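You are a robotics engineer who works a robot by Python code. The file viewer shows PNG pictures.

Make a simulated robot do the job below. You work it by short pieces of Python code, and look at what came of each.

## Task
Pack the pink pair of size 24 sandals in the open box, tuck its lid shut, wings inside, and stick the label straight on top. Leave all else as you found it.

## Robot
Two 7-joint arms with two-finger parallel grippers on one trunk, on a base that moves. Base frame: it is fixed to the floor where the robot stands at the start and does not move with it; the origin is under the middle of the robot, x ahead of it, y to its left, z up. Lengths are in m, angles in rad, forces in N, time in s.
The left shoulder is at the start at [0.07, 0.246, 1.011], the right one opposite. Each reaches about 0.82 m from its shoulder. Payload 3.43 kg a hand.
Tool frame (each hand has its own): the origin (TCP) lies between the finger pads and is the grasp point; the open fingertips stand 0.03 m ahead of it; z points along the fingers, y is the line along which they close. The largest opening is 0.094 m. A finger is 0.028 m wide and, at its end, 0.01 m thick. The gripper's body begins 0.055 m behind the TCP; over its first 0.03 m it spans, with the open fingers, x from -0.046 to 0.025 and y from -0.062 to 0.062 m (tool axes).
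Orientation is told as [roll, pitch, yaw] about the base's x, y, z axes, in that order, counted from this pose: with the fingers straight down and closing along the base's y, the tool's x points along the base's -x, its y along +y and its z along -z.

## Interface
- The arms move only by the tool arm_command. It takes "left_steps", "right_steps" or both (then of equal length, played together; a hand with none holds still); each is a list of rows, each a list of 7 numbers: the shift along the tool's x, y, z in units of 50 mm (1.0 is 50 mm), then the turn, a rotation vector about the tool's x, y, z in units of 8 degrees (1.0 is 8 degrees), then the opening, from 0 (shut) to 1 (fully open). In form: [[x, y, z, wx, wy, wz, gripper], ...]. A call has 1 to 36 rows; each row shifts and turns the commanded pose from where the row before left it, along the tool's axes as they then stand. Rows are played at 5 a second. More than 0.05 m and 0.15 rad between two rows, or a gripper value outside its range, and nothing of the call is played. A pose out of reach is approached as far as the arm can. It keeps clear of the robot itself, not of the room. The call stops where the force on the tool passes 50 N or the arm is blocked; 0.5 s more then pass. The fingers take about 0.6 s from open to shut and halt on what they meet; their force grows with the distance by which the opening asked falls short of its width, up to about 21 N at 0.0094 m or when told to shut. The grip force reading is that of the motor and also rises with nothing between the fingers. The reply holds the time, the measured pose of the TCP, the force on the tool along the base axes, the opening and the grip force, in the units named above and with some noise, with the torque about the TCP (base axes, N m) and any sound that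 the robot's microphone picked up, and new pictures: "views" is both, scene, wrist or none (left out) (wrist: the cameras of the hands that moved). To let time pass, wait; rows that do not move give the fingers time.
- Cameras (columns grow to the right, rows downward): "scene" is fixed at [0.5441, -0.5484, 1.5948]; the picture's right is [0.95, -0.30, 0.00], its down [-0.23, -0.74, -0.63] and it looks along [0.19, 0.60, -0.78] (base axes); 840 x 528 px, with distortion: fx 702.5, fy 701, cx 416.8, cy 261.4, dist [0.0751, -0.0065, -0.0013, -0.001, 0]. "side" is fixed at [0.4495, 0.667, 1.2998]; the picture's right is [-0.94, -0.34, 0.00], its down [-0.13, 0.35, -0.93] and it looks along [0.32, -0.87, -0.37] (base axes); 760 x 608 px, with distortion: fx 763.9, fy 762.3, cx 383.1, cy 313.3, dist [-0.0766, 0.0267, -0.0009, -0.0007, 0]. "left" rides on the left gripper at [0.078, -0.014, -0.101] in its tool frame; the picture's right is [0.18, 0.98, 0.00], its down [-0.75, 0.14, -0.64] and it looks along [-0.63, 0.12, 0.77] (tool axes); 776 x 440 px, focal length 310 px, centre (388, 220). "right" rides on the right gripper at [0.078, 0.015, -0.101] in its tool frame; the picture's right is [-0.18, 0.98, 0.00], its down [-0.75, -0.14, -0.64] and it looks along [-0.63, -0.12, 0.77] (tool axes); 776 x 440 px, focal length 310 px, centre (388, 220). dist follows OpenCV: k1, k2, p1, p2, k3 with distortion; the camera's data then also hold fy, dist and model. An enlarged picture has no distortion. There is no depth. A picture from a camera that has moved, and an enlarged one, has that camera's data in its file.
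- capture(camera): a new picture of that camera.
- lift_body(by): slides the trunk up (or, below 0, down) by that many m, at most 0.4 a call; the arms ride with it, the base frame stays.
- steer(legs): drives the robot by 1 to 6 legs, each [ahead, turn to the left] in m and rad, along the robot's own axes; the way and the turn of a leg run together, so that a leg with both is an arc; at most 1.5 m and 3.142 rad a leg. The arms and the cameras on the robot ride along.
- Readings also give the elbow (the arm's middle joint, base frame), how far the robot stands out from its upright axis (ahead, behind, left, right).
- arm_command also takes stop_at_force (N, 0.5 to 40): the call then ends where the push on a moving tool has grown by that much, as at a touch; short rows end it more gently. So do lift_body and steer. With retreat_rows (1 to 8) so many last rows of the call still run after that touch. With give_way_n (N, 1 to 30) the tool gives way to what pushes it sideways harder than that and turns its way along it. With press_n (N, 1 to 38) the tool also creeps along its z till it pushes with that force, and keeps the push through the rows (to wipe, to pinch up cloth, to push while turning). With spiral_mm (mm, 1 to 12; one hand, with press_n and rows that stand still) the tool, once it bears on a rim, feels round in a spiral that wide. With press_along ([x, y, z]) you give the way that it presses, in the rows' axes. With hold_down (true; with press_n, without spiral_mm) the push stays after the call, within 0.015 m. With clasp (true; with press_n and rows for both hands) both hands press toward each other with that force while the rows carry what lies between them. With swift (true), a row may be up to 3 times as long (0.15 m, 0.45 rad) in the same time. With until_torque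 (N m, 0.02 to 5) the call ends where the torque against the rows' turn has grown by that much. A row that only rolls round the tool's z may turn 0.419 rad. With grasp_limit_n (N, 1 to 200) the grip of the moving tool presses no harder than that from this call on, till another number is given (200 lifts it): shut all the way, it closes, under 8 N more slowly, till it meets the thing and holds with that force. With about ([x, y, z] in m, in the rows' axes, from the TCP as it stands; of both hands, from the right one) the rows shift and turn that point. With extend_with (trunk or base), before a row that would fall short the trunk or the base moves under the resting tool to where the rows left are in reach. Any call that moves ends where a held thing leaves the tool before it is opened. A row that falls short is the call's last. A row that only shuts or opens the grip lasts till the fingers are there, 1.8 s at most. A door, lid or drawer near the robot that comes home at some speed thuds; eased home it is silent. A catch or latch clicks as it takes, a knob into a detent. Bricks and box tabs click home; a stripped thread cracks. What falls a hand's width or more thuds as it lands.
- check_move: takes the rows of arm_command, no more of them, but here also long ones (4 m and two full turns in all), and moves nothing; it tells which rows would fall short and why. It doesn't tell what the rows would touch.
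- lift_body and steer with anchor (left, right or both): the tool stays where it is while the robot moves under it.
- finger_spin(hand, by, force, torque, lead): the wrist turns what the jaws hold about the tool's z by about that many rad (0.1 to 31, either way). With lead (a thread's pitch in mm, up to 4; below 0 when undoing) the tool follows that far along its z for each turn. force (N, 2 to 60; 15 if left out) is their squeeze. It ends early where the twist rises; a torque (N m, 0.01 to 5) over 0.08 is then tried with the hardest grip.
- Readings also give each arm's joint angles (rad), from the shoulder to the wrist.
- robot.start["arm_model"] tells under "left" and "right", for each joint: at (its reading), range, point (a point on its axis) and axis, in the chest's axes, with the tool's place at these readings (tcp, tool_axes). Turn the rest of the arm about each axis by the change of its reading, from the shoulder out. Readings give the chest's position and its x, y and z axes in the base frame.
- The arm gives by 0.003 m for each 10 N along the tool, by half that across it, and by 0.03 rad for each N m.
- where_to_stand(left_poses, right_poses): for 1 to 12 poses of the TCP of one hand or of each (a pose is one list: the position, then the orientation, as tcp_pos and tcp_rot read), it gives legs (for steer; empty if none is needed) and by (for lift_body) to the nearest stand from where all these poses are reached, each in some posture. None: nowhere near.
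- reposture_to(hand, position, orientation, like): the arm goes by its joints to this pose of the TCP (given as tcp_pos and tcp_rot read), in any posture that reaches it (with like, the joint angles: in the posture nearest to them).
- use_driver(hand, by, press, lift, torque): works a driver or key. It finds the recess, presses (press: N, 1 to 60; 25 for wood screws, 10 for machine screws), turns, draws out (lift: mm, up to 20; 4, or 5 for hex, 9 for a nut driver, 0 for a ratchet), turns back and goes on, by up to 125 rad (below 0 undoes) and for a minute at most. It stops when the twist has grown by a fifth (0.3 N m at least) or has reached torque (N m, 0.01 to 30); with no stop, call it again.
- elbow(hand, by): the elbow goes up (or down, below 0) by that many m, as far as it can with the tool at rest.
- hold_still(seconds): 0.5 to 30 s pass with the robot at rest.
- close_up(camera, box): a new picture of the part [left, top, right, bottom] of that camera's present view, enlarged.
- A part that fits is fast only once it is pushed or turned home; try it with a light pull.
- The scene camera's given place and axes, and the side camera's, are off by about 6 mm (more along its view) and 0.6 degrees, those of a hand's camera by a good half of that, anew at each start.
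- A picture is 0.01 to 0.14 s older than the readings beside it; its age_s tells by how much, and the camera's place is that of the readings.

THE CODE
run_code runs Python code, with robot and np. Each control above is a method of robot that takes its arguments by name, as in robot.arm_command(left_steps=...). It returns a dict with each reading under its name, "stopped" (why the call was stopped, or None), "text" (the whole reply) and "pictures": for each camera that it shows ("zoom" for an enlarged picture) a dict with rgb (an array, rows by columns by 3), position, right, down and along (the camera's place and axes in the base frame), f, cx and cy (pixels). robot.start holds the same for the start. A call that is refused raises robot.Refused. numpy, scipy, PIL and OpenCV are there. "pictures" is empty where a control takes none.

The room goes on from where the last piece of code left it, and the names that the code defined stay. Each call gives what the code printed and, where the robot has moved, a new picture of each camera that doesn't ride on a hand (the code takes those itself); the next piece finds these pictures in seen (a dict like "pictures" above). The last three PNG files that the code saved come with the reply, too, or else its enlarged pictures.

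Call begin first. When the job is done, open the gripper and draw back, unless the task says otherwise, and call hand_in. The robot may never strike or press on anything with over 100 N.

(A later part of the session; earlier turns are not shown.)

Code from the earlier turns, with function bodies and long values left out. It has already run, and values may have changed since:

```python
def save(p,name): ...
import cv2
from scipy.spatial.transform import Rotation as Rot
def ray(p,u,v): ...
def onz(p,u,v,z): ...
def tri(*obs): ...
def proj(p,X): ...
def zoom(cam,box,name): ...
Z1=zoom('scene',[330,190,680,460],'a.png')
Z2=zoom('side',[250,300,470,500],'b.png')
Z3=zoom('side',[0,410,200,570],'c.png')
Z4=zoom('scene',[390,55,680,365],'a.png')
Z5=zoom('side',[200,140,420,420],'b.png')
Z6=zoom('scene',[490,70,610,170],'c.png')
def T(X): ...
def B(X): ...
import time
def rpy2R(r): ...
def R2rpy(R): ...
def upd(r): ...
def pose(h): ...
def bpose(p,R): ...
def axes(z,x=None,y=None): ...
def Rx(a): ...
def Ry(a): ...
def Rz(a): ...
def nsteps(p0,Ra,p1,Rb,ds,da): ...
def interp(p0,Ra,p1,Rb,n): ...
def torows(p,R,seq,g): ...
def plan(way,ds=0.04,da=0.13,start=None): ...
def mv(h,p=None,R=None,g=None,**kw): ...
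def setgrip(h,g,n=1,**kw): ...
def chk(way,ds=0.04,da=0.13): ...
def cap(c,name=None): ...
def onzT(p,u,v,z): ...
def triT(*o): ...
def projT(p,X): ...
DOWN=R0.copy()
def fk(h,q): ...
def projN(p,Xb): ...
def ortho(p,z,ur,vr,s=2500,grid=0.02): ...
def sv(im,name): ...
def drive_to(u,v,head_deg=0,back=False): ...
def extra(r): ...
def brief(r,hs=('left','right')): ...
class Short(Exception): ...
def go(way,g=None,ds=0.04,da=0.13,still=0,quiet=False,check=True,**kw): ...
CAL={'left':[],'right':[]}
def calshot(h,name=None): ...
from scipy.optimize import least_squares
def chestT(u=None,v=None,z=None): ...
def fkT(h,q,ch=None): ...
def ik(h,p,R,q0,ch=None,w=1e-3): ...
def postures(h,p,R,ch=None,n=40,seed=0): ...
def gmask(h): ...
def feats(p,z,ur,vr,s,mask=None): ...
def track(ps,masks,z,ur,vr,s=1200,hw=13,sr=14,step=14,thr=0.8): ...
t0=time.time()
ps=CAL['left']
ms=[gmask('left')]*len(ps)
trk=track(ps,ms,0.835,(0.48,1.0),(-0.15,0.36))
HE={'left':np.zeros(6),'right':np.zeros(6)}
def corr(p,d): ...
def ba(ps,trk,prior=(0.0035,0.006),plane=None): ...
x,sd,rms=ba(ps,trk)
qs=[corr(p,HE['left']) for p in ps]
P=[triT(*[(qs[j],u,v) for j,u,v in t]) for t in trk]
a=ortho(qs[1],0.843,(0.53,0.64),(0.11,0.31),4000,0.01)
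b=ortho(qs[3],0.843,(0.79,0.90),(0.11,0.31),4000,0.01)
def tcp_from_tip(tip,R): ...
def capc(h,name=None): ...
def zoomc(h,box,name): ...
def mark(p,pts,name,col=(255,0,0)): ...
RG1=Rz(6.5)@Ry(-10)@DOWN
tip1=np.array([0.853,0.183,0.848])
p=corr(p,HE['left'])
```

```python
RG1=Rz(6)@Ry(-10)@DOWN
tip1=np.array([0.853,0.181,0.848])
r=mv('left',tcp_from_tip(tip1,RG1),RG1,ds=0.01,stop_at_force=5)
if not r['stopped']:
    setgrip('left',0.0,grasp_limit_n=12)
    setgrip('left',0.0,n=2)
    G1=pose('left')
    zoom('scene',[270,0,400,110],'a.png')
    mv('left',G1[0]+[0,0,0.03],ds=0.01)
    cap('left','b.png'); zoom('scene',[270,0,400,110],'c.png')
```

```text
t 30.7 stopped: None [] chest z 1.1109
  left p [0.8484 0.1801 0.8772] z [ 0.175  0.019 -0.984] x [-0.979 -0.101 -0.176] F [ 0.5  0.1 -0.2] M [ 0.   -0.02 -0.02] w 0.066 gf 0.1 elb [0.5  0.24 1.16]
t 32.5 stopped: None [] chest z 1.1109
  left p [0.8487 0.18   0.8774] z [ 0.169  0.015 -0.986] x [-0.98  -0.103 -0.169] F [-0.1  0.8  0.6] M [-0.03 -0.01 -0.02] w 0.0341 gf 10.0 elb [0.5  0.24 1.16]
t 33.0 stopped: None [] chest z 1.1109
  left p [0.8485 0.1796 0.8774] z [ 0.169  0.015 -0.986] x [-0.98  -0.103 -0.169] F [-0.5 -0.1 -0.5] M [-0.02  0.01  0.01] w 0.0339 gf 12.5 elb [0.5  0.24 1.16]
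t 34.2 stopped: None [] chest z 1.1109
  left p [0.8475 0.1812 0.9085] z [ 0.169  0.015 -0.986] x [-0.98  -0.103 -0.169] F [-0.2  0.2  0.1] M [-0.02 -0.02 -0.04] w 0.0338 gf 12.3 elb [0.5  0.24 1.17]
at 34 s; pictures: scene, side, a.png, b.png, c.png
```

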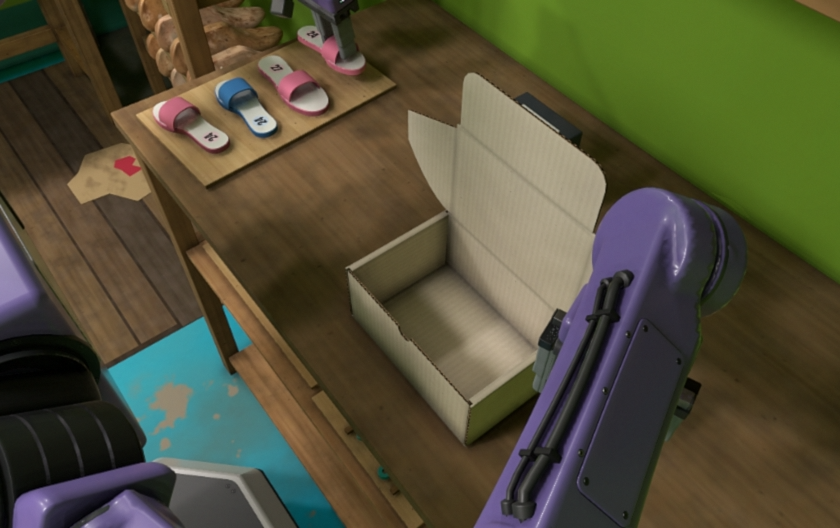

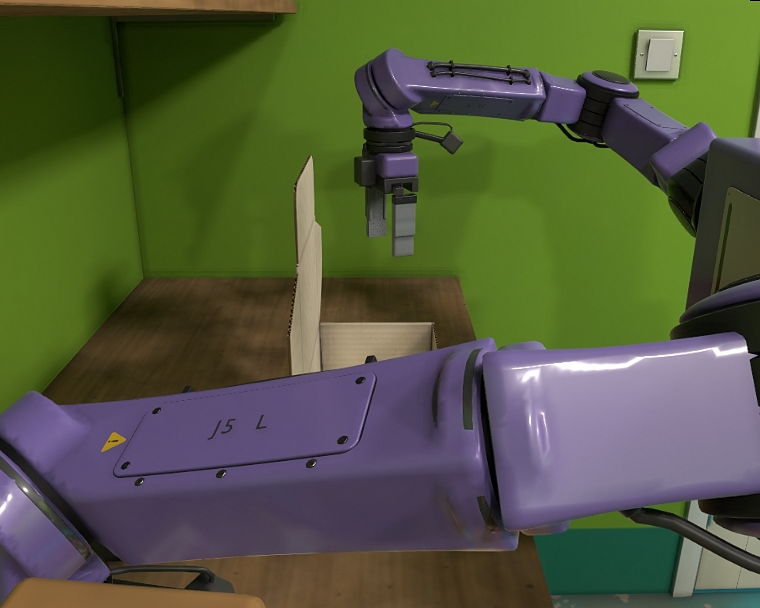

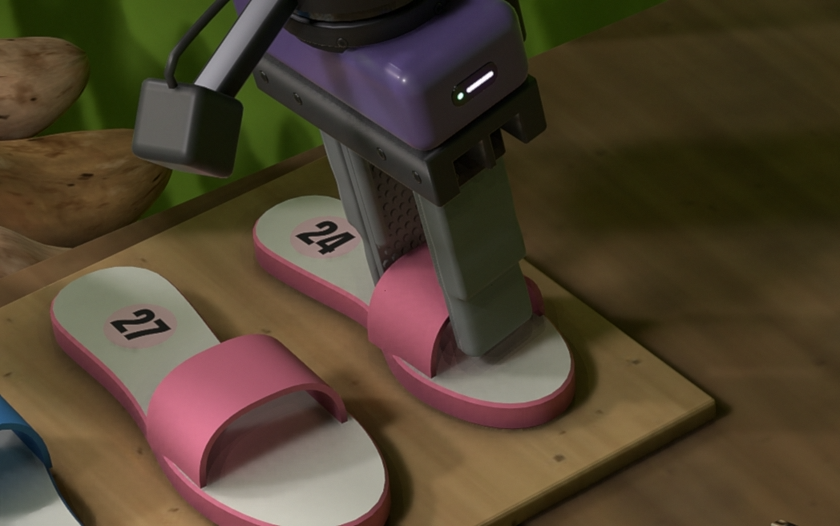

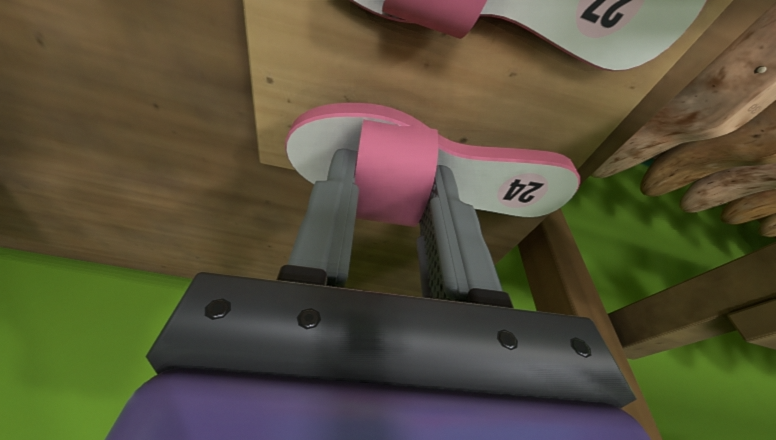

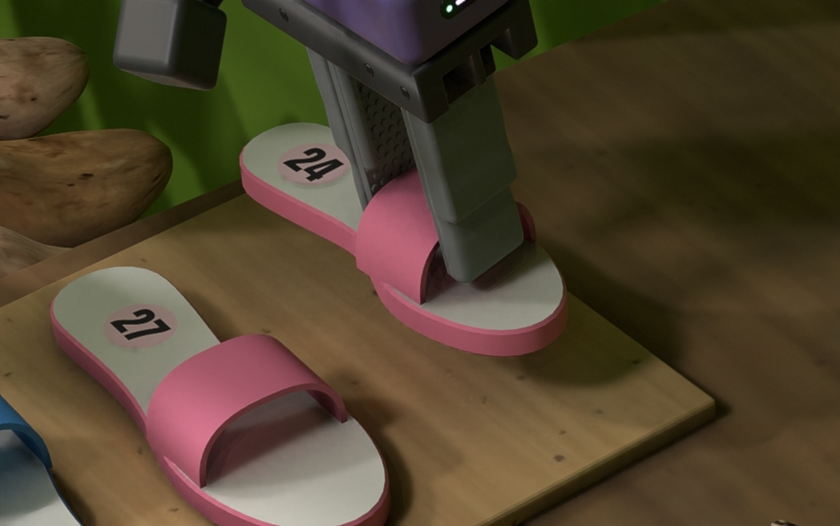

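```python
mv('right',[0.58,-0.68,1.03],DOWN)
RP=Ry(-10)@DOWN
go({'left':[([0.83,0.18,0.99],None),([0.64,0.0,1.02],RP),([0.62,-0.20,1.04],RP)]},ds=0.03)
calshot('left','a.png')
mv('left',[0.62,-0.345,1.04],RP,ds=0.03)
calshot('left','b.png')
```

```text
t 35.7 stopped: None [] chest z 1.1109
  right p [ 0.5816 -0.6797  1.0311] z [ 0.001  0.001 -1.   ] x [-1.    -0.003 -0.001] F [-0.3  0.3  0.4] M [-0.01 -0.03 -0.02] w 0.0938 gf 0.1 elb [ 0.27 -0.69  1.1 ]
t 39.1 stopped: stopped in row 16 (left hand): the held thing left the tool; the commanded pose is now the measured one ['heard: thud', 'stopped in row 16 (left hand): the held thing left the tool; the commanded pose is now the measured one'] chest z 1.1115
  left p [ 0.636  -0.0378  1.0227] z [ 0.175  0.003 -0.985] x [-0.985 -0.001 -0.175] F [-0.8  0.1  0. ] M [-0.01  0.03 -0.02] w 0.0102 gf 0.1 elb [0.43 0.23 1.3 ]
t 42.9 stopped: None [] chest z 1.112
  left p [ 0.6193 -0.3458  1.0404] z [ 0.174  0.008 -0.985] x [-0.985 -0.003 -0.174] F [-0.3  0.9 -1. ] M [ 0.02  0.02 -0.01] w 0.0 gf 16.5 elb [ 0.48 -0.03  1.24]
at 43 s; pictures: scene, side, a.png, b.png
```

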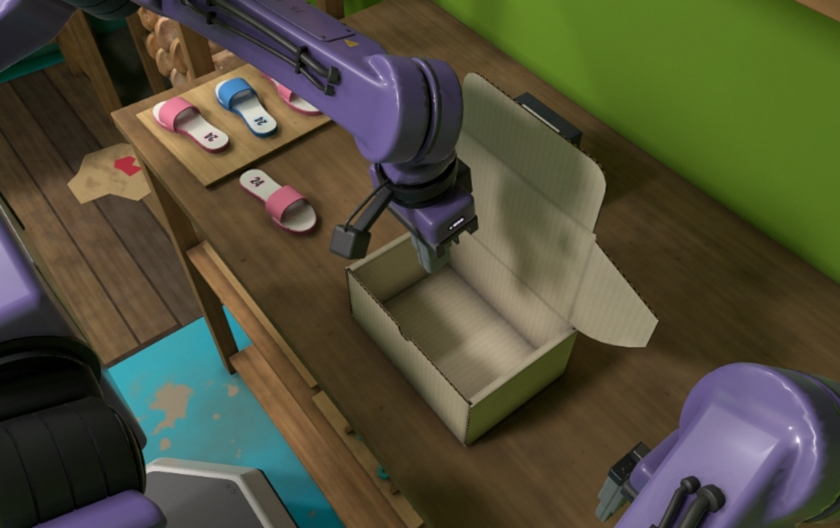

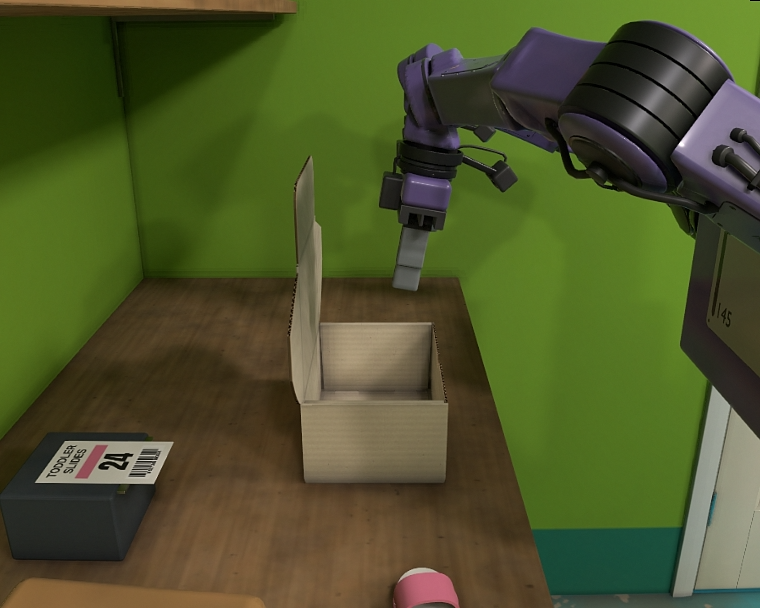

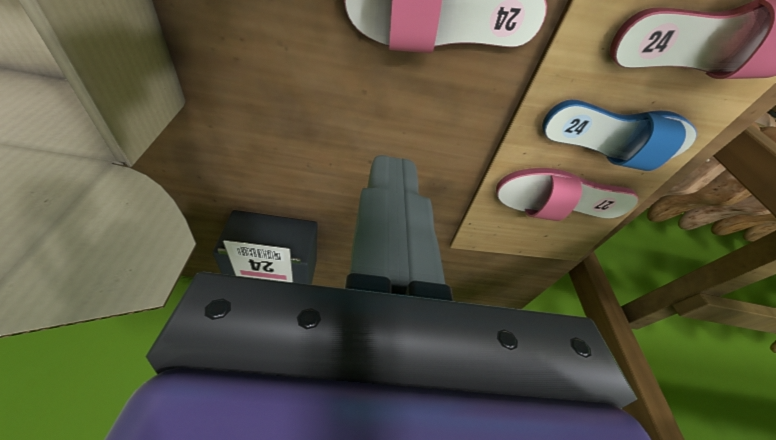

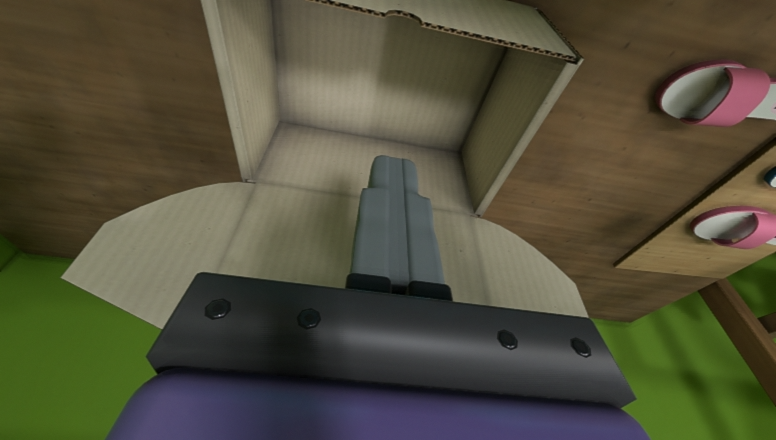

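```python
class Stopped(Exception): pass
_go=go
def go(way,g=None,**kw):
    r=_go(way,g,**kw)
    if (r['stopped'] and 'stop_at_force' not in kw) or (r['stopped'] and 'left the tool' in r['stopped']): raise Stopped(r['stopped'])
    if any('short' in l for l in extra(r)): raise Short(extra(r))
    return r
def mv(h,p=None,R=None,g=None,**kw): return go({h:[(p,R)]},g,**kw)
mv('left',[0.63,-0.28,1.03],Ry(10)@DOWN); calshot('left','a.png')
mv('left',[0.61,-0.26,1.02],Rz(-45)@DOWN); calshot('left','b.png')
mv('left',[0.62,-0.16,1.00],Rz(-80)@DOWN); calshot('left','c.png')
```

```text
t 44.7 stopped: None [] chest z 1.1103
  left p [ 0.6311 -0.2807  1.0312] z [-0.173 -0.007 -0.985] x [-0.985  0.011  0.173] F [-0.6 -0.5  0. ] M [-0.02  0.01  0.  ] w 0.0 gf 16.2 elb [0.51 0.02 1.22]
t 47.1 stopped: None [] chest z 1.1106
  left p [ 0.6094 -0.259   1.0185] z [ 0.001  0.004 -1.   ] x [-0.711  0.703  0.002] F [ 0.3  0.5 -0.7] M [-0.03 -0.02  0.  ] w 0.0 gf 16.5 elb [0.52 0.07 1.21]
t 49.3 stopped: None [] chest z 1.1098
  left p [ 0.6185 -0.1597  0.9982] z [-0.002 -0.    -1.   ] x [-0.173  0.985  0.   ] F [-0.5  0.7 -0.9] M [ 0.06 -0.05  0.  ] w 0.0 gf 16.7 elb [0.53 0.16 1.17]
at 50 s; pictures: scene, side, a.png, b.png, c.png
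```

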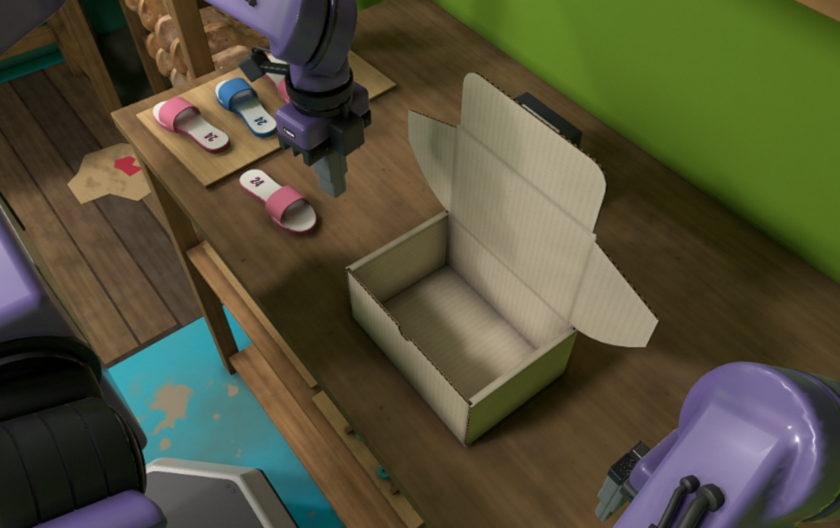

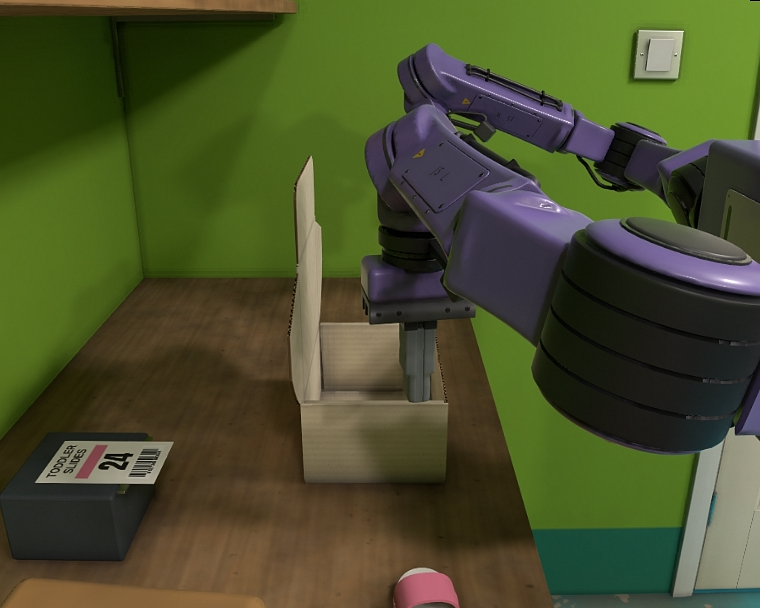

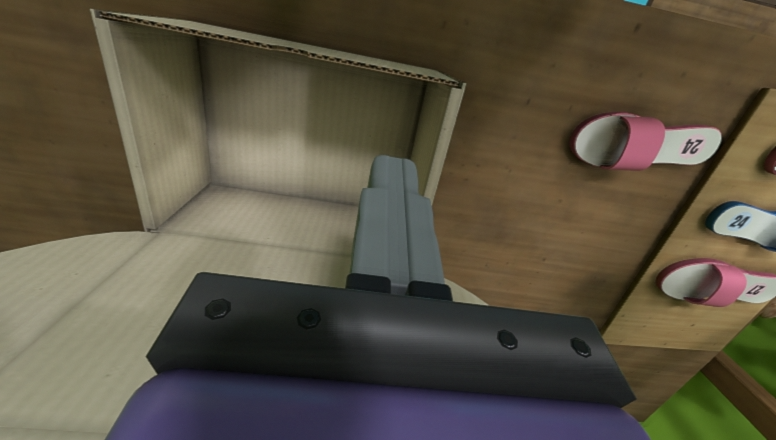

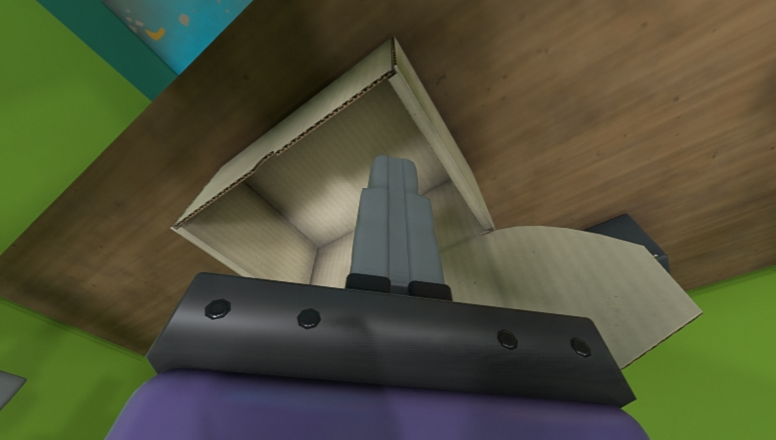

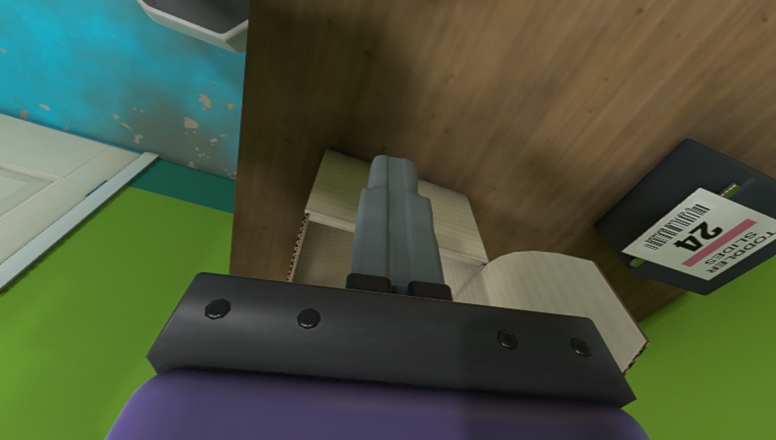

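```python
LC=CAL['left'];RC=CAL['right'];print(len(LC),len(RC))
obs=[]
def add(cam,p,d):
    for k,v in d.items(): obs.append((cam,p,k,v))
add('left',LC[5],dict(BL=(131,166),BLb=(185,103),wLl=(195,243),wLt=(164,306)))
add('left',LC[6],dict(FL=(583,61),BL=(482,217),BR=(243,182),wRt=(62,278),wRl=(105,222)))
add('left',LC[7],dict(FR=(91,10),FL=(466,84),BR=(144,232)))
add('left',LC[8],dict(FL=(397,67),FR=(171,229),BL=(495,230),FLb=(393,36),wLl=(643,246),wLt=(703,315)))
add('left',LC[9],dict(FL=(305,211),FLb=(328,150),BLb=(466,196),BL=(488,263),wLl=(593,261),wLt=(647,340),labFL=(701,188),labFR=(622,251),labBR=(710,282)))
add('right',RC[0],dict(FR=(383,57),BR=(414,221),BL=(660,187),FRb=(387,33)))
add('right',RC[1],dict(FR=(573,25),FRb=(521,7),BRb=(460,168),BR=(479,227),BL=(706,255)))
add('scene',Z1,dict(FL=(111,153),FR=(353,422),BR=(564,273),BL=(306,38),FLb=(123,244),FRb=(345,499),BRb=(536,358)))
add('scene',Z4,dict(wLt=(207,93),wLl=(207,142),wRt=(629,449),wRl=(608,494)))
add('scene',Z6,dict(labBL=(280,179),labBR=(471,321)))
add('side',Z2,dict(FL=(646,312),FR=(604,68),BR=(256,68),BL=(201,315),FLb=(638,554),BLb=(211,554)))
add('side',Z5,dict(wLt=(338,423),wLl=(343,522),wRt=(405,190)))
add('side',Z3,dict(labBL=(140,274),labBR=(256,117),labFR=(662,117),labFL=(587,274)))
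free=['wLl','wLt','wRl','wRt']
def model(x):
    cu,cv,yaw,Dp,W,z0,z1=x[:7];Q=Rz(np.degrees(yaw));P={}
    for n,(a,b) in dict(FL=(-1,1),FR=(-1,-1),BL=(1,1),BR=(1,-1)).items():
        q=np.array([cu,cv,0])+Q@[a*Dp/2,b*W/2,0];P[n]=q+[0,0,z1];P[n+'b']=q+[0,0,z0]
    cu,cv,yaw,Dp,W,z=x[7:13];Q=Rz(np.degrees(yaw))
    for n,(a,b) in dict(FL=(-1,1),FR=(-1,-1),BL=(1,1),BR=(1,-1)).items(): P['lab'+n]=np.array([cu,cv,z])+Q@[a*Dp/2,b*W/2,0]
    for i,n in enumerate(free): P[n]=x[13+3*i:16+3*i]
    return P
cams=['left','right','scene','side']
x0=np.r_[0.66,-0.342,0,0.155,0.233,0.822,0.92, 0.914,-0.144,0,0.11,0.073,0.903, 0.735,-0.146,0.989,0.736,-0.146,1.035,0.738,-0.538,0.985,0.738,-0.538,1.03, HE['left'],np.zeros(18)]
good=[t for t,(X,e) in zip(trk,P) if max(e)<0.8]
def fall(x,rep=False):
    M=model(x);C={c:x[25+6*i:31+6*i] for i,c in enumerate(cams)};res=[]
    for cam,p,k,(u,v) in obs:
        a,b=projN(corr(p,C[cam]),B(M[k]));s=1.2 if cam in('left','right') else 2.0
        res+=[(a-u)/s,(b-v)/s]
        if rep and np.hypot(a-u,b-v)>2*s: print(cam,k,round(float(a-u),1),round(float(b-v),1))
    qs=[corr(p,C['left']) for p in LC[:4]]
    for t in good:
        X,_=tri(*[(qs[j],u,v) for j,u,v in t])
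        for j,u,v in t:
            a,b=projN(qs[j],X);res+=[(a-u)/1.0,(b-v)/1.0]
    for c in cams: res+=list(C[c]/(([0.0035]*3+[0.006]*3) if c in('left','right') else [0.006,0.006,0.01]+[0.0105]*3))
    return np.array(res)
s=least_squares(fall,x0,x_scale=1e-3,loss='soft_l1',max_nfev=20);fall(s.x,True)
sd=np.sqrt(np.diag(np.linalg.inv(s.jac.T@s.jac)))
print(s.x[:13],'\n',sd[:13]);print(s.x[25:].reshape(4,6));print(sd[25:].reshape(4,6))
for k,v in model(s.x).items(): print(k,v)
XF=s.x.copy()
for i,c in enumerate(cams): HE[c]=s.x[25+6*i:31+6*i]
```

```text
10 2
left FL 0.2 -3.8
left BR 2.3 -1.5
right FR 2.4 0.0
right FRb -3.1 -0.9
[ 0.6591 -0.3504 -0.0015  0.156   0.2309  0.8225  0.9216  0.9232 -0.1599
  0.0031  0.1141  0.077   0.8964] 
 [0.0005 0.0006 0.0024 0.0007 0.0008 0.0017 0.0014 0.0013 0.0008 0.0056
 0.0008 0.0006 0.0017]
[[-0.0011 -0.0043 -0.0052 -0.0001 -0.0044 -0.003 ]
 [-0.0019  0.0059  0.0037 -0.002  -0.003  -0.0023]
 [ 0.0055 -0.0009  0.0144 -0.0087 -0.0004  0.0019]
 [-0.0008  0.0009 -0.0116  0.0076  0.0022 -0.0003]]
[[0.0007 0.0007 0.0008 0.0022 0.0017 0.0015]
 [0.0016 0.0018 0.0015 0.0051 0.0041 0.0036]
 [0.0044 0.003  0.0031 0.0034 0.005  0.003 ]
 [0.003  0.0026 0.003  0.0028 0.0034 0.0026]]
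FL [ 0.5813 -0.2348  0.9216]
FLb [ 0.5813 -0.2348  0.8225]
FR [ 0.5809 -0.4657  0.9216]
FRb [ 0.5809 -0.4657  0.8225]
BL [ 0.7372 -0.235   0.9216]
BLb [ 0.7372 -0.235   0.8225]
BR [ 0.7369 -0.4659  0.9216]
BRb [ 0.7369 -0.4659  0.8225]
labFL [ 0.866  -0.1216  0.8964]
labFR [ 0.8662 -0.1985  0.8964]
labBL [ 0.9801 -0.1212  0.8964]
labBR [ 0.9804 -0.1982  0.8964]
wLl [ 0.7354 -0.1583  0.9856]
wLt [ 0.7363 -0.1579  1.0317]
wRl [ 0.736  -0.5434  0.9858]
wRt [ 0.7361 -0.5427  1.0328]
at 50 s; pictures: none, as the robot has not moved
```

```python
RW=Rz(-90)@DOWN
mv('left',[0.60,-0.04,0.98],RW,g=1.0,grasp_limit_n=200)
p=corr(calshot('left','a.png'),HE['left'])
Zs=zoomc('scene',[220,150,340,250],'c.png')
sv(np.vstack([ortho(q,0.8345,(0.54,0.66),(-0.10,0.10),3500,0.01) for q in (p,Zs)]),'b.png')
```

```text
t 51.3 stopped: None [] chest z 1.112
  left p [ 0.6001 -0.0425  0.9804] z [-0.004  0.001 -1.   ] x [-0.005  1.     0.001] F [-0.6 -0.7  0.3] M [0.01 0.01 0.01] w 0.0937 gf 0.2 elb [0.49 0.27 1.14]
at 52 s; pictures: scene, side, a.png, c.png, b.png
```

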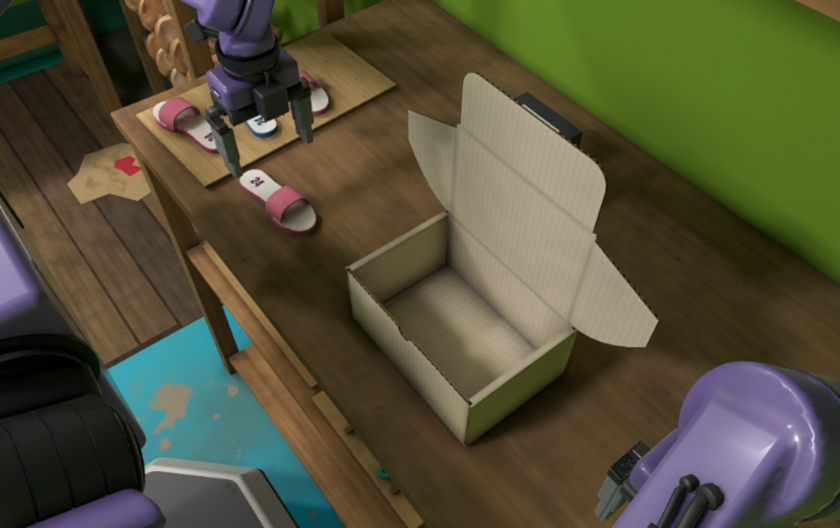

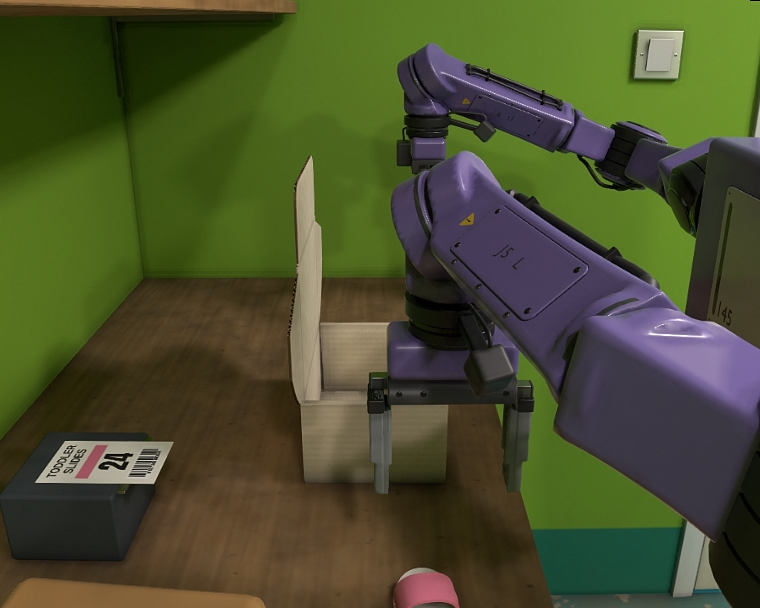

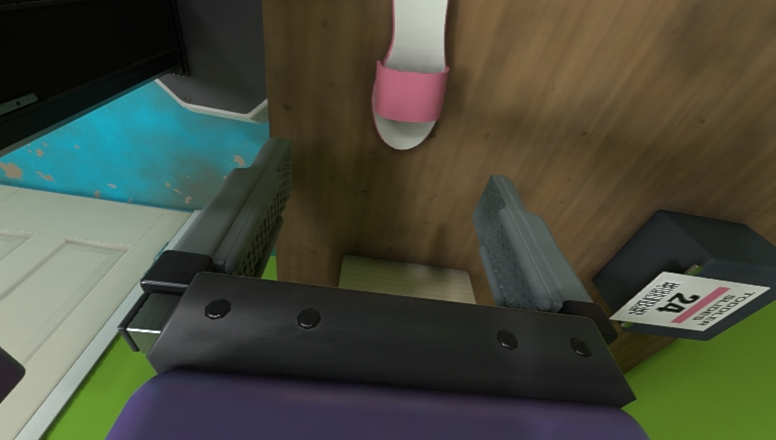

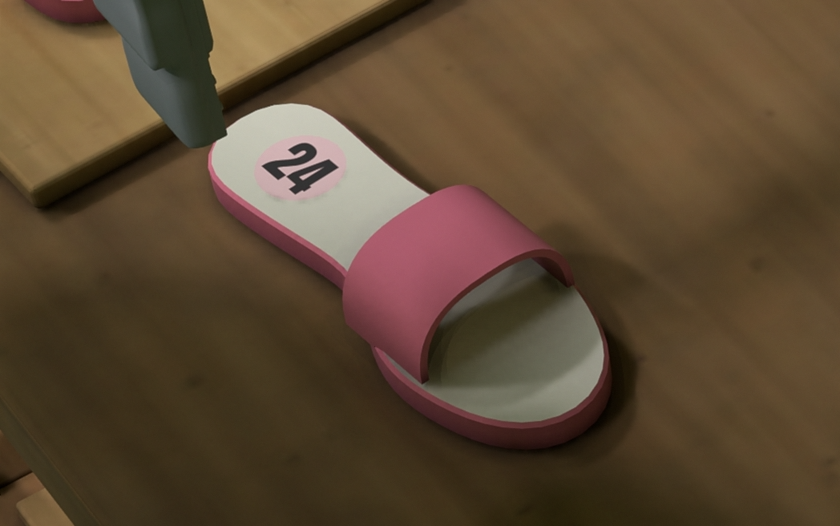

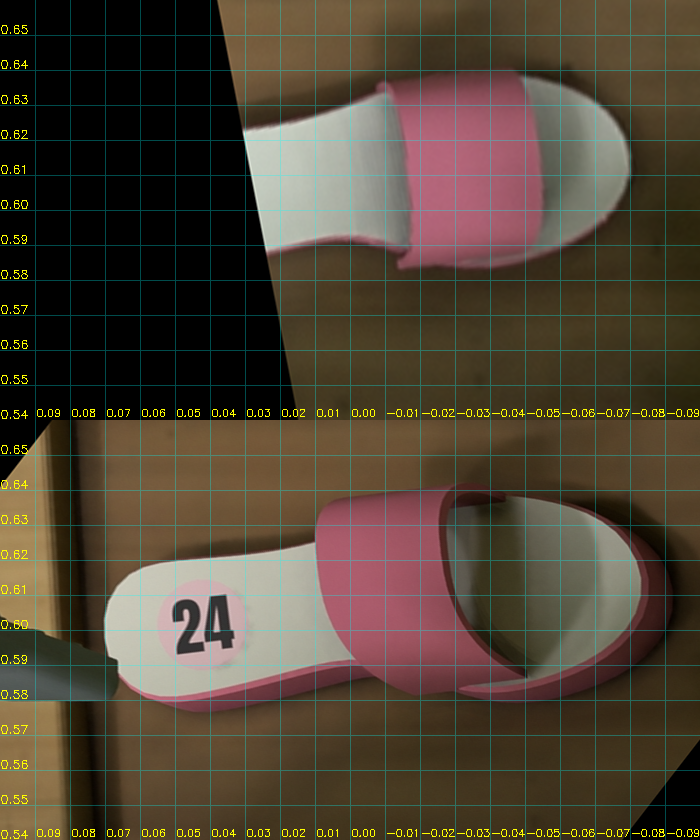

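```python
RG=Rz(4)@RW
mv('left',[0.611,-0.028,0.90],RG,g=0.85)
mv('left',[0.611,-0.028,0.862],RG,ds=0.015)
r=mv('left',[0.611,-0.028,0.848],RG,ds=0.001,stop_at_force=3)
zt=pose('left')[0][2]; print('table by touch',zt-0.03)
cap('left','a.png')
```

```text
t 52.9 stopped: None [] chest z 1.1148
  left p [ 0.6128 -0.0261  0.9006] z [ 0.    -0.002 -1.   ] x [-0.064  0.998 -0.002] F [0.7 0.6 0.4] M [-0.01  0.01  0.  ] w 0.0796 gf 0.0 elb [0.48 0.28 1.1 ]
t 54.2 stopped: None [] chest z 1.1147
  left p [ 0.6117 -0.0286  0.8636] z [ 0.002  0.    -1.   ] x [-0.076  0.997 -0.   ] F [-0.4 -0.9 -0.1] M [ 0.01 -0.   -0.01] w 0.0796 gf 0.0 elb [0.48 0.28 1.08]
t 57.7 stopped: stopped in row 15 (left hand): the force on the tool changed by as much as was asked; the commanded pose now lies on the row's line, as far along as the tool got ["stopped in row 15 (left hand): the force on the tool changed by as much as was asked; the commanded pose now lies on the row's line, as far along as the tool got"] chest z 1.1118
  left p [ 0.6131 -0.0296  0.8496] z [-0.001 -0.002 -1.   ] x [-0.066  0.998 -0.002] F [-1.   0.6  0.9] M [ 0.03 -0.03  0.01] w 0.0796 gf 0.2 elb [0.48 0.28 1.07]
table by touch 0.8195999999999999
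at 58 s; pictures: scene, side, a.png
```

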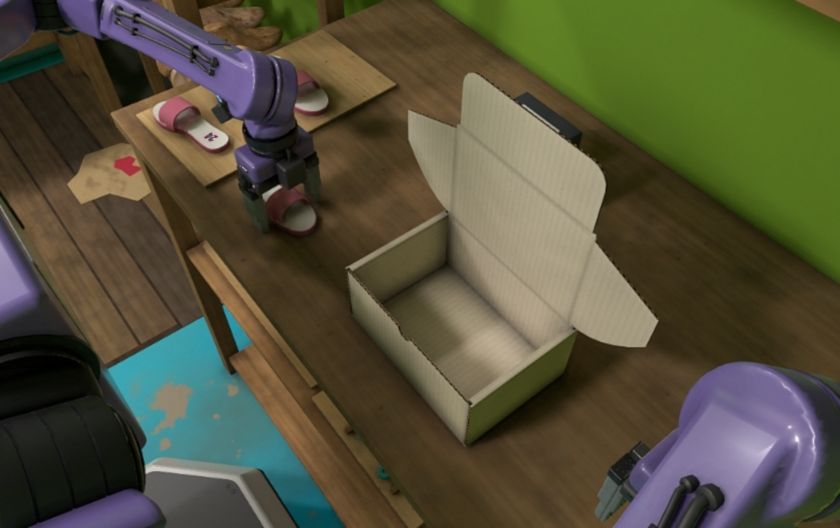

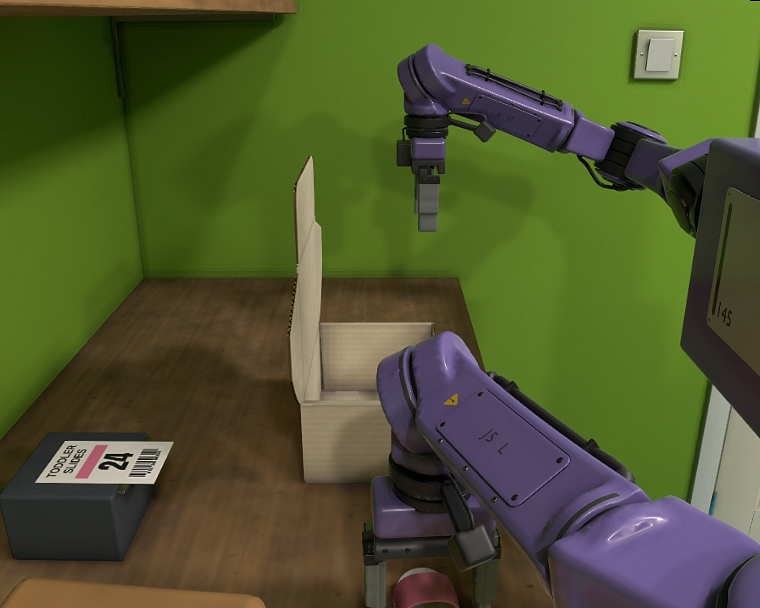

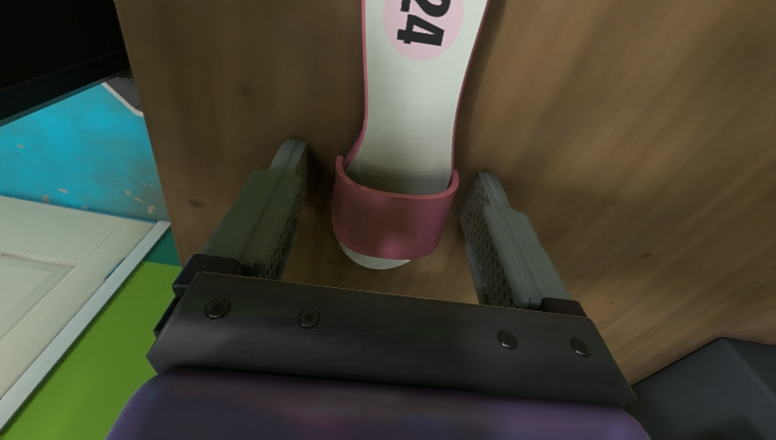

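```python
mv('left',[0.612,-0.029,0.8512],RG,ds=0.005)
setgrip('left',0.0,n=1); setgrip('left',0.0,n=2)
G1=pose('left'); a=cap('left','a.png')
mv('left',G1[0]+[0,0,0.02],ds=0.005)
r=upd(robot.hold_still(seconds=3)); brief(r,['left'])
b=cap('left','b.png'); zoom('scene',[220,150,340,250],'c.png');
```

```text
t 58.3 stopped: None [] chest z 1.1119
  left p [ 0.6105 -0.0274  0.8509] z [-0.002 -0.004 -1.   ] x [-0.066  0.998 -0.004] F [ 0.7 -0.1 -0.4] M [-0.01  0.01  0.  ] w 0.0796 gf 0.0 elb [0.47 0.28 1.07]
t 59.3 stopped: None [] chest z 1.1119
  left p [ 0.6108 -0.0277  0.8513] z [-0.001 -0.003 -1.   ] x [-0.07   0.998 -0.003] F [-0.7  0.6  0.4] M [-0.02 -0.03  0.01] w 0.056 gf 20.7 elb [0.47 0.28 1.08]
t 59.8 stopped: None [] chest z 1.1119
  left p [ 0.6108 -0.0277  0.8513] z [-0.001 -0.003 -1.   ] x [-0.07   0.998 -0.003] F [-0.5  0.4 -1.1] M [ 0.01 -0.03 -0.02] w 0.056 gf 20.8 elb [0.47 0.28 1.08]
t 61.1 stopped: None [] chest z 1.1119
  left p [ 0.6102 -0.028   0.8714] z [-0.001 -0.003 -1.   ] x [-0.07   0.998 -0.003] F [ 1.2  0.4 -0.4] M [ 0.    0.   -0.01] w 0.056 gf 21.0 elb [0.48 0.28 1.08]
t 64.1 stopped: None [] chest z 1.1119
  left p [ 0.6105 -0.0279  0.8713] z [-0.001 -0.003 -1.   ] x [-0.07   0.998 -0.003] F [ 0.3 -0.5 -0.7] M [-0.01 -0.02  0.02] w 0.056 gf 20.9 elb [0.48 0.28 1.08]
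at 64 s; pictures: scene, side, a.png, b.png, c.png
```

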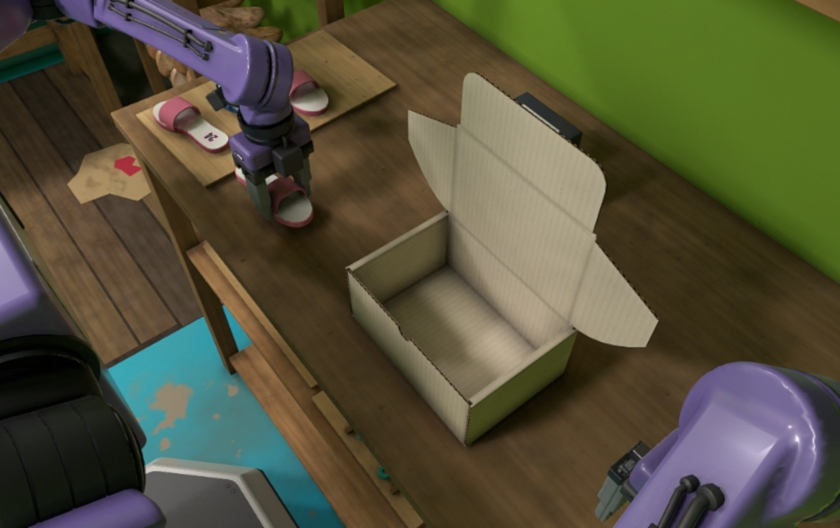

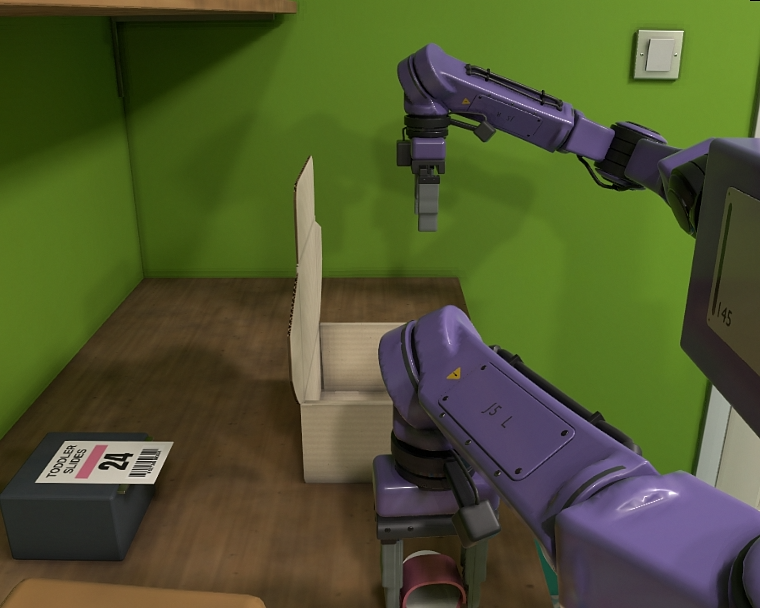

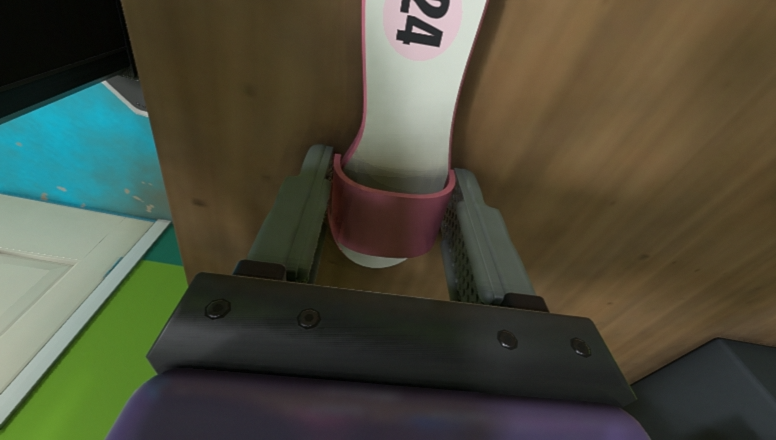

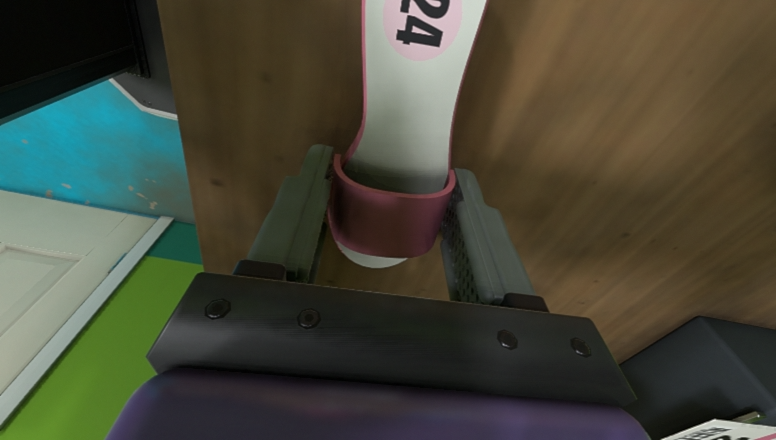

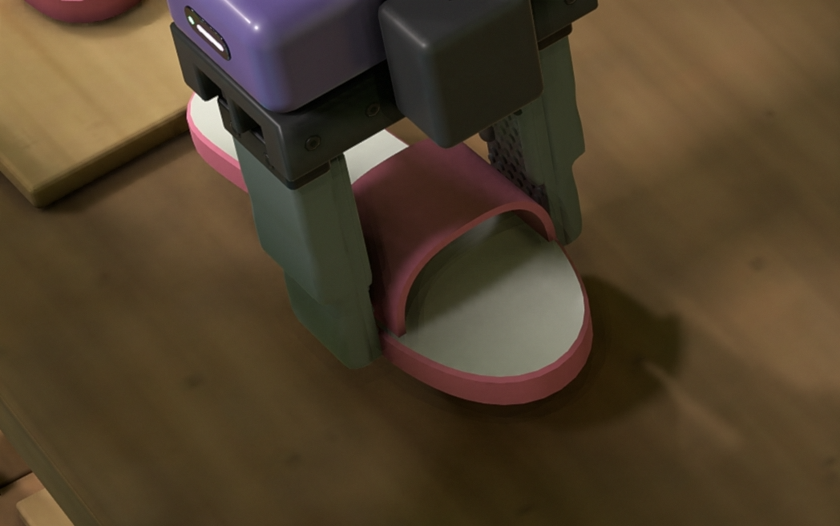

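```python
mv('left',[0.61,-0.03,0.985],ds=0.02)
mv('right',[0.60,-0.62,1.05],DOWN)
r=upd(robot.steer(legs=[[0.0,-0.26]])); brief(r); assert not r['stopped']
RPL=Rz(-1)@RW
go({'left':[([0.655,-0.20,0.985],RPL),([0.672,-0.372,0.985],RPL)]},ds=0.02)
p=capc('left','a.png')
mark(p,[[0.733,-0.457,0.9216],[0.585,-0.457,0.9216],[0.733,-0.457,0.826],[0.585,-0.457,0.826]],'a.png')
```

```text
t 65.8 stopped: None [] chest z 1.1169
  left p [ 0.6096 -0.0314  0.9866] z [-0.001 -0.003 -1.   ] x [-0.07   0.998 -0.003] F [-0.8 -0.5 -0.1] M [-0.02  0.02  0.01] w 0.056 gf 20.6 elb [0.48 0.28 1.15]
t 66.8 stopped: None [] chest z 1.1092
  right p [ 0.6009 -0.6193  1.0492] z [ 0.    -0.003 -1.   ] x [-1.    -0.004  0.   ] F [ 0.3 -0.   0.2] M [0.03 0.04 0.04] w 0.0938 gf 0.1 elb [ 0.29 -0.68  1.14]
t 68.5 stopped: None [] chest z 1.1092
  left p [ 0.6249 -0.1463  0.9851] z [-0.002 -0.001 -1.   ] x [ 0.191  0.982 -0.001] F [ 0.   0.  -0.5] M [-0.01 -0.03  0.  ] w 0.056 gf 21.3 elb [0.58 0.18 1.14]
  right p [ 0.4661 -0.7127  1.0484] z [-0.002 -0.005 -1.   ] x [-0.964  0.268  0.001] F [0.5 0.  0.2] M [-0.03  0.01  0.02] w 0.0938 gf 0.1 elb [ 0.15 -0.7   1.14]
t 71.7 stopped: None [] chest z 1.1087
  left p [ 0.6727 -0.373   0.9856] z [-0.001  0.001 -1.   ] x [0.019 1.    0.001] F [0.5 0.1 0.3] M [-0.02  0.01 -0.02] w 0.056 gf 21.3 elb [ 0.58 -0.05  1.15]
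at 72 s; pictures: scene, side, a.png
```

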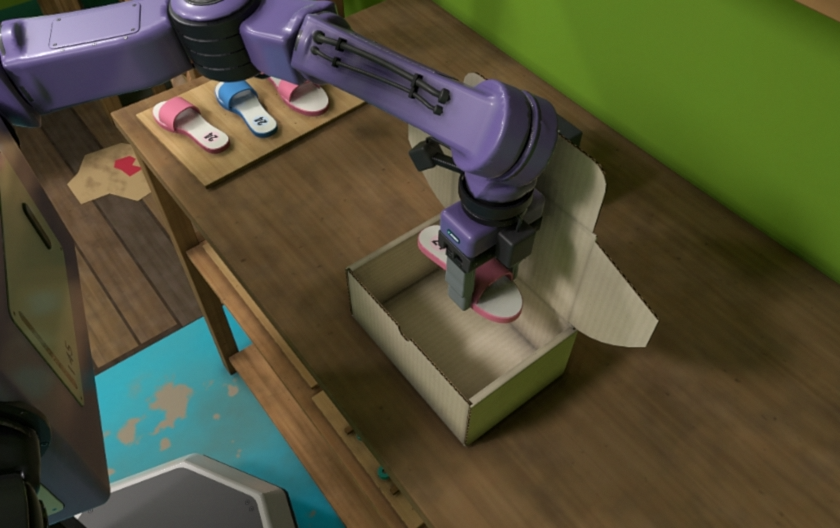

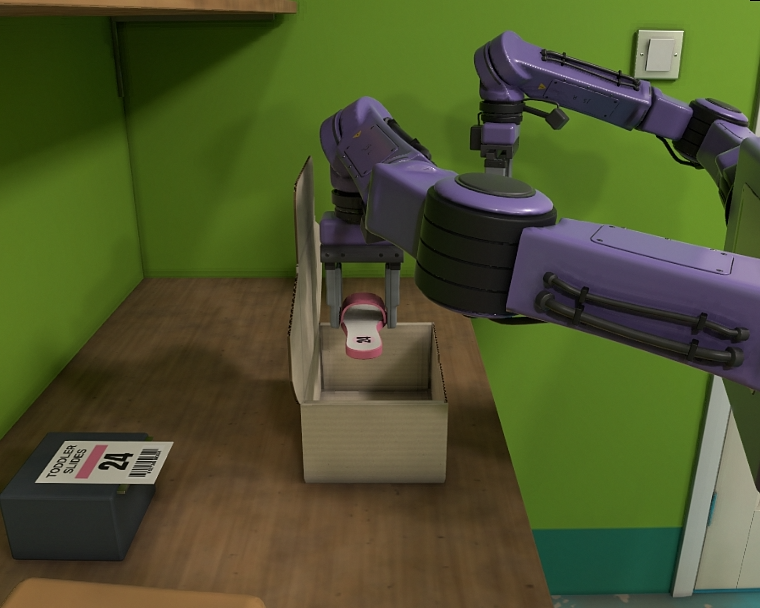

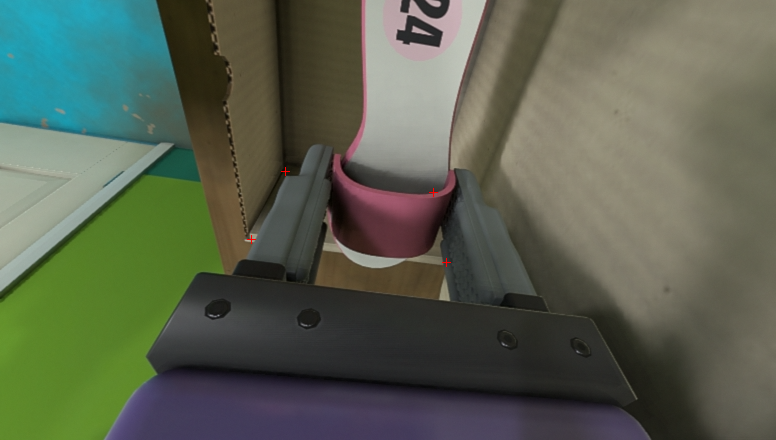

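```python
mv('left',[0.673,-0.372,0.92],RPL,ds=0.015); zoom('side',[250,150,500,490],'a.png')
mv('left',[0.673,-0.372,0.865],RPL,ds=0.005,stop_at_force=4)
r=mv('left',[0.673,-0.372,0.852],RPL,ds=0.001,stop_at_force=2.5)
cap('left','b.png');
```

```text
t 73.2 stopped: None [] chest z 1.1126
  left p [ 0.6725 -0.3722  0.92  ] z [-0.001  0.001 -1.   ] x [0.019 1.    0.001] F [-1.1 -0.4 -0.1] M [ 0.01 -0.03 -0.01] w 0.056 gf 21.2 elb [ 0.58 -0.05  1.12]
t 76.2 stopped: None [] chest z 1.1093
  left p [ 0.6733 -0.3716  0.8661] z [-0.001  0.001 -1.   ] x [0.021 1.    0.001] F [ 0.4  0.6 -0.5] M [0.   0.01 0.01] w 0.056 gf 21.1 elb [ 0.58 -0.05  1.09]
t 79.8 stopped: stopped in row 15 (left hand): the force on the tool changed by as much as was asked; the commanded pose now lies on the row's line, as far along as the tool got ["stopped in row 15 (left hand): the force on the tool changed by as much as was asked; the commanded pose now lies on the row's line, as far along as the tool got"] chest z 1.1093
  left p [ 0.6744 -0.3716  0.8533] z [ 0.001  0.001 -1.   ] x [0.009 1.    0.001] F [-0.5  0.7  1.2] M [ 0.04 -0.05  0.02] w 0.056 gf 21.5 elb [ 0.58 -0.05  1.08]
at 80 s; pictures: scene, side, a.png, b.png
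```

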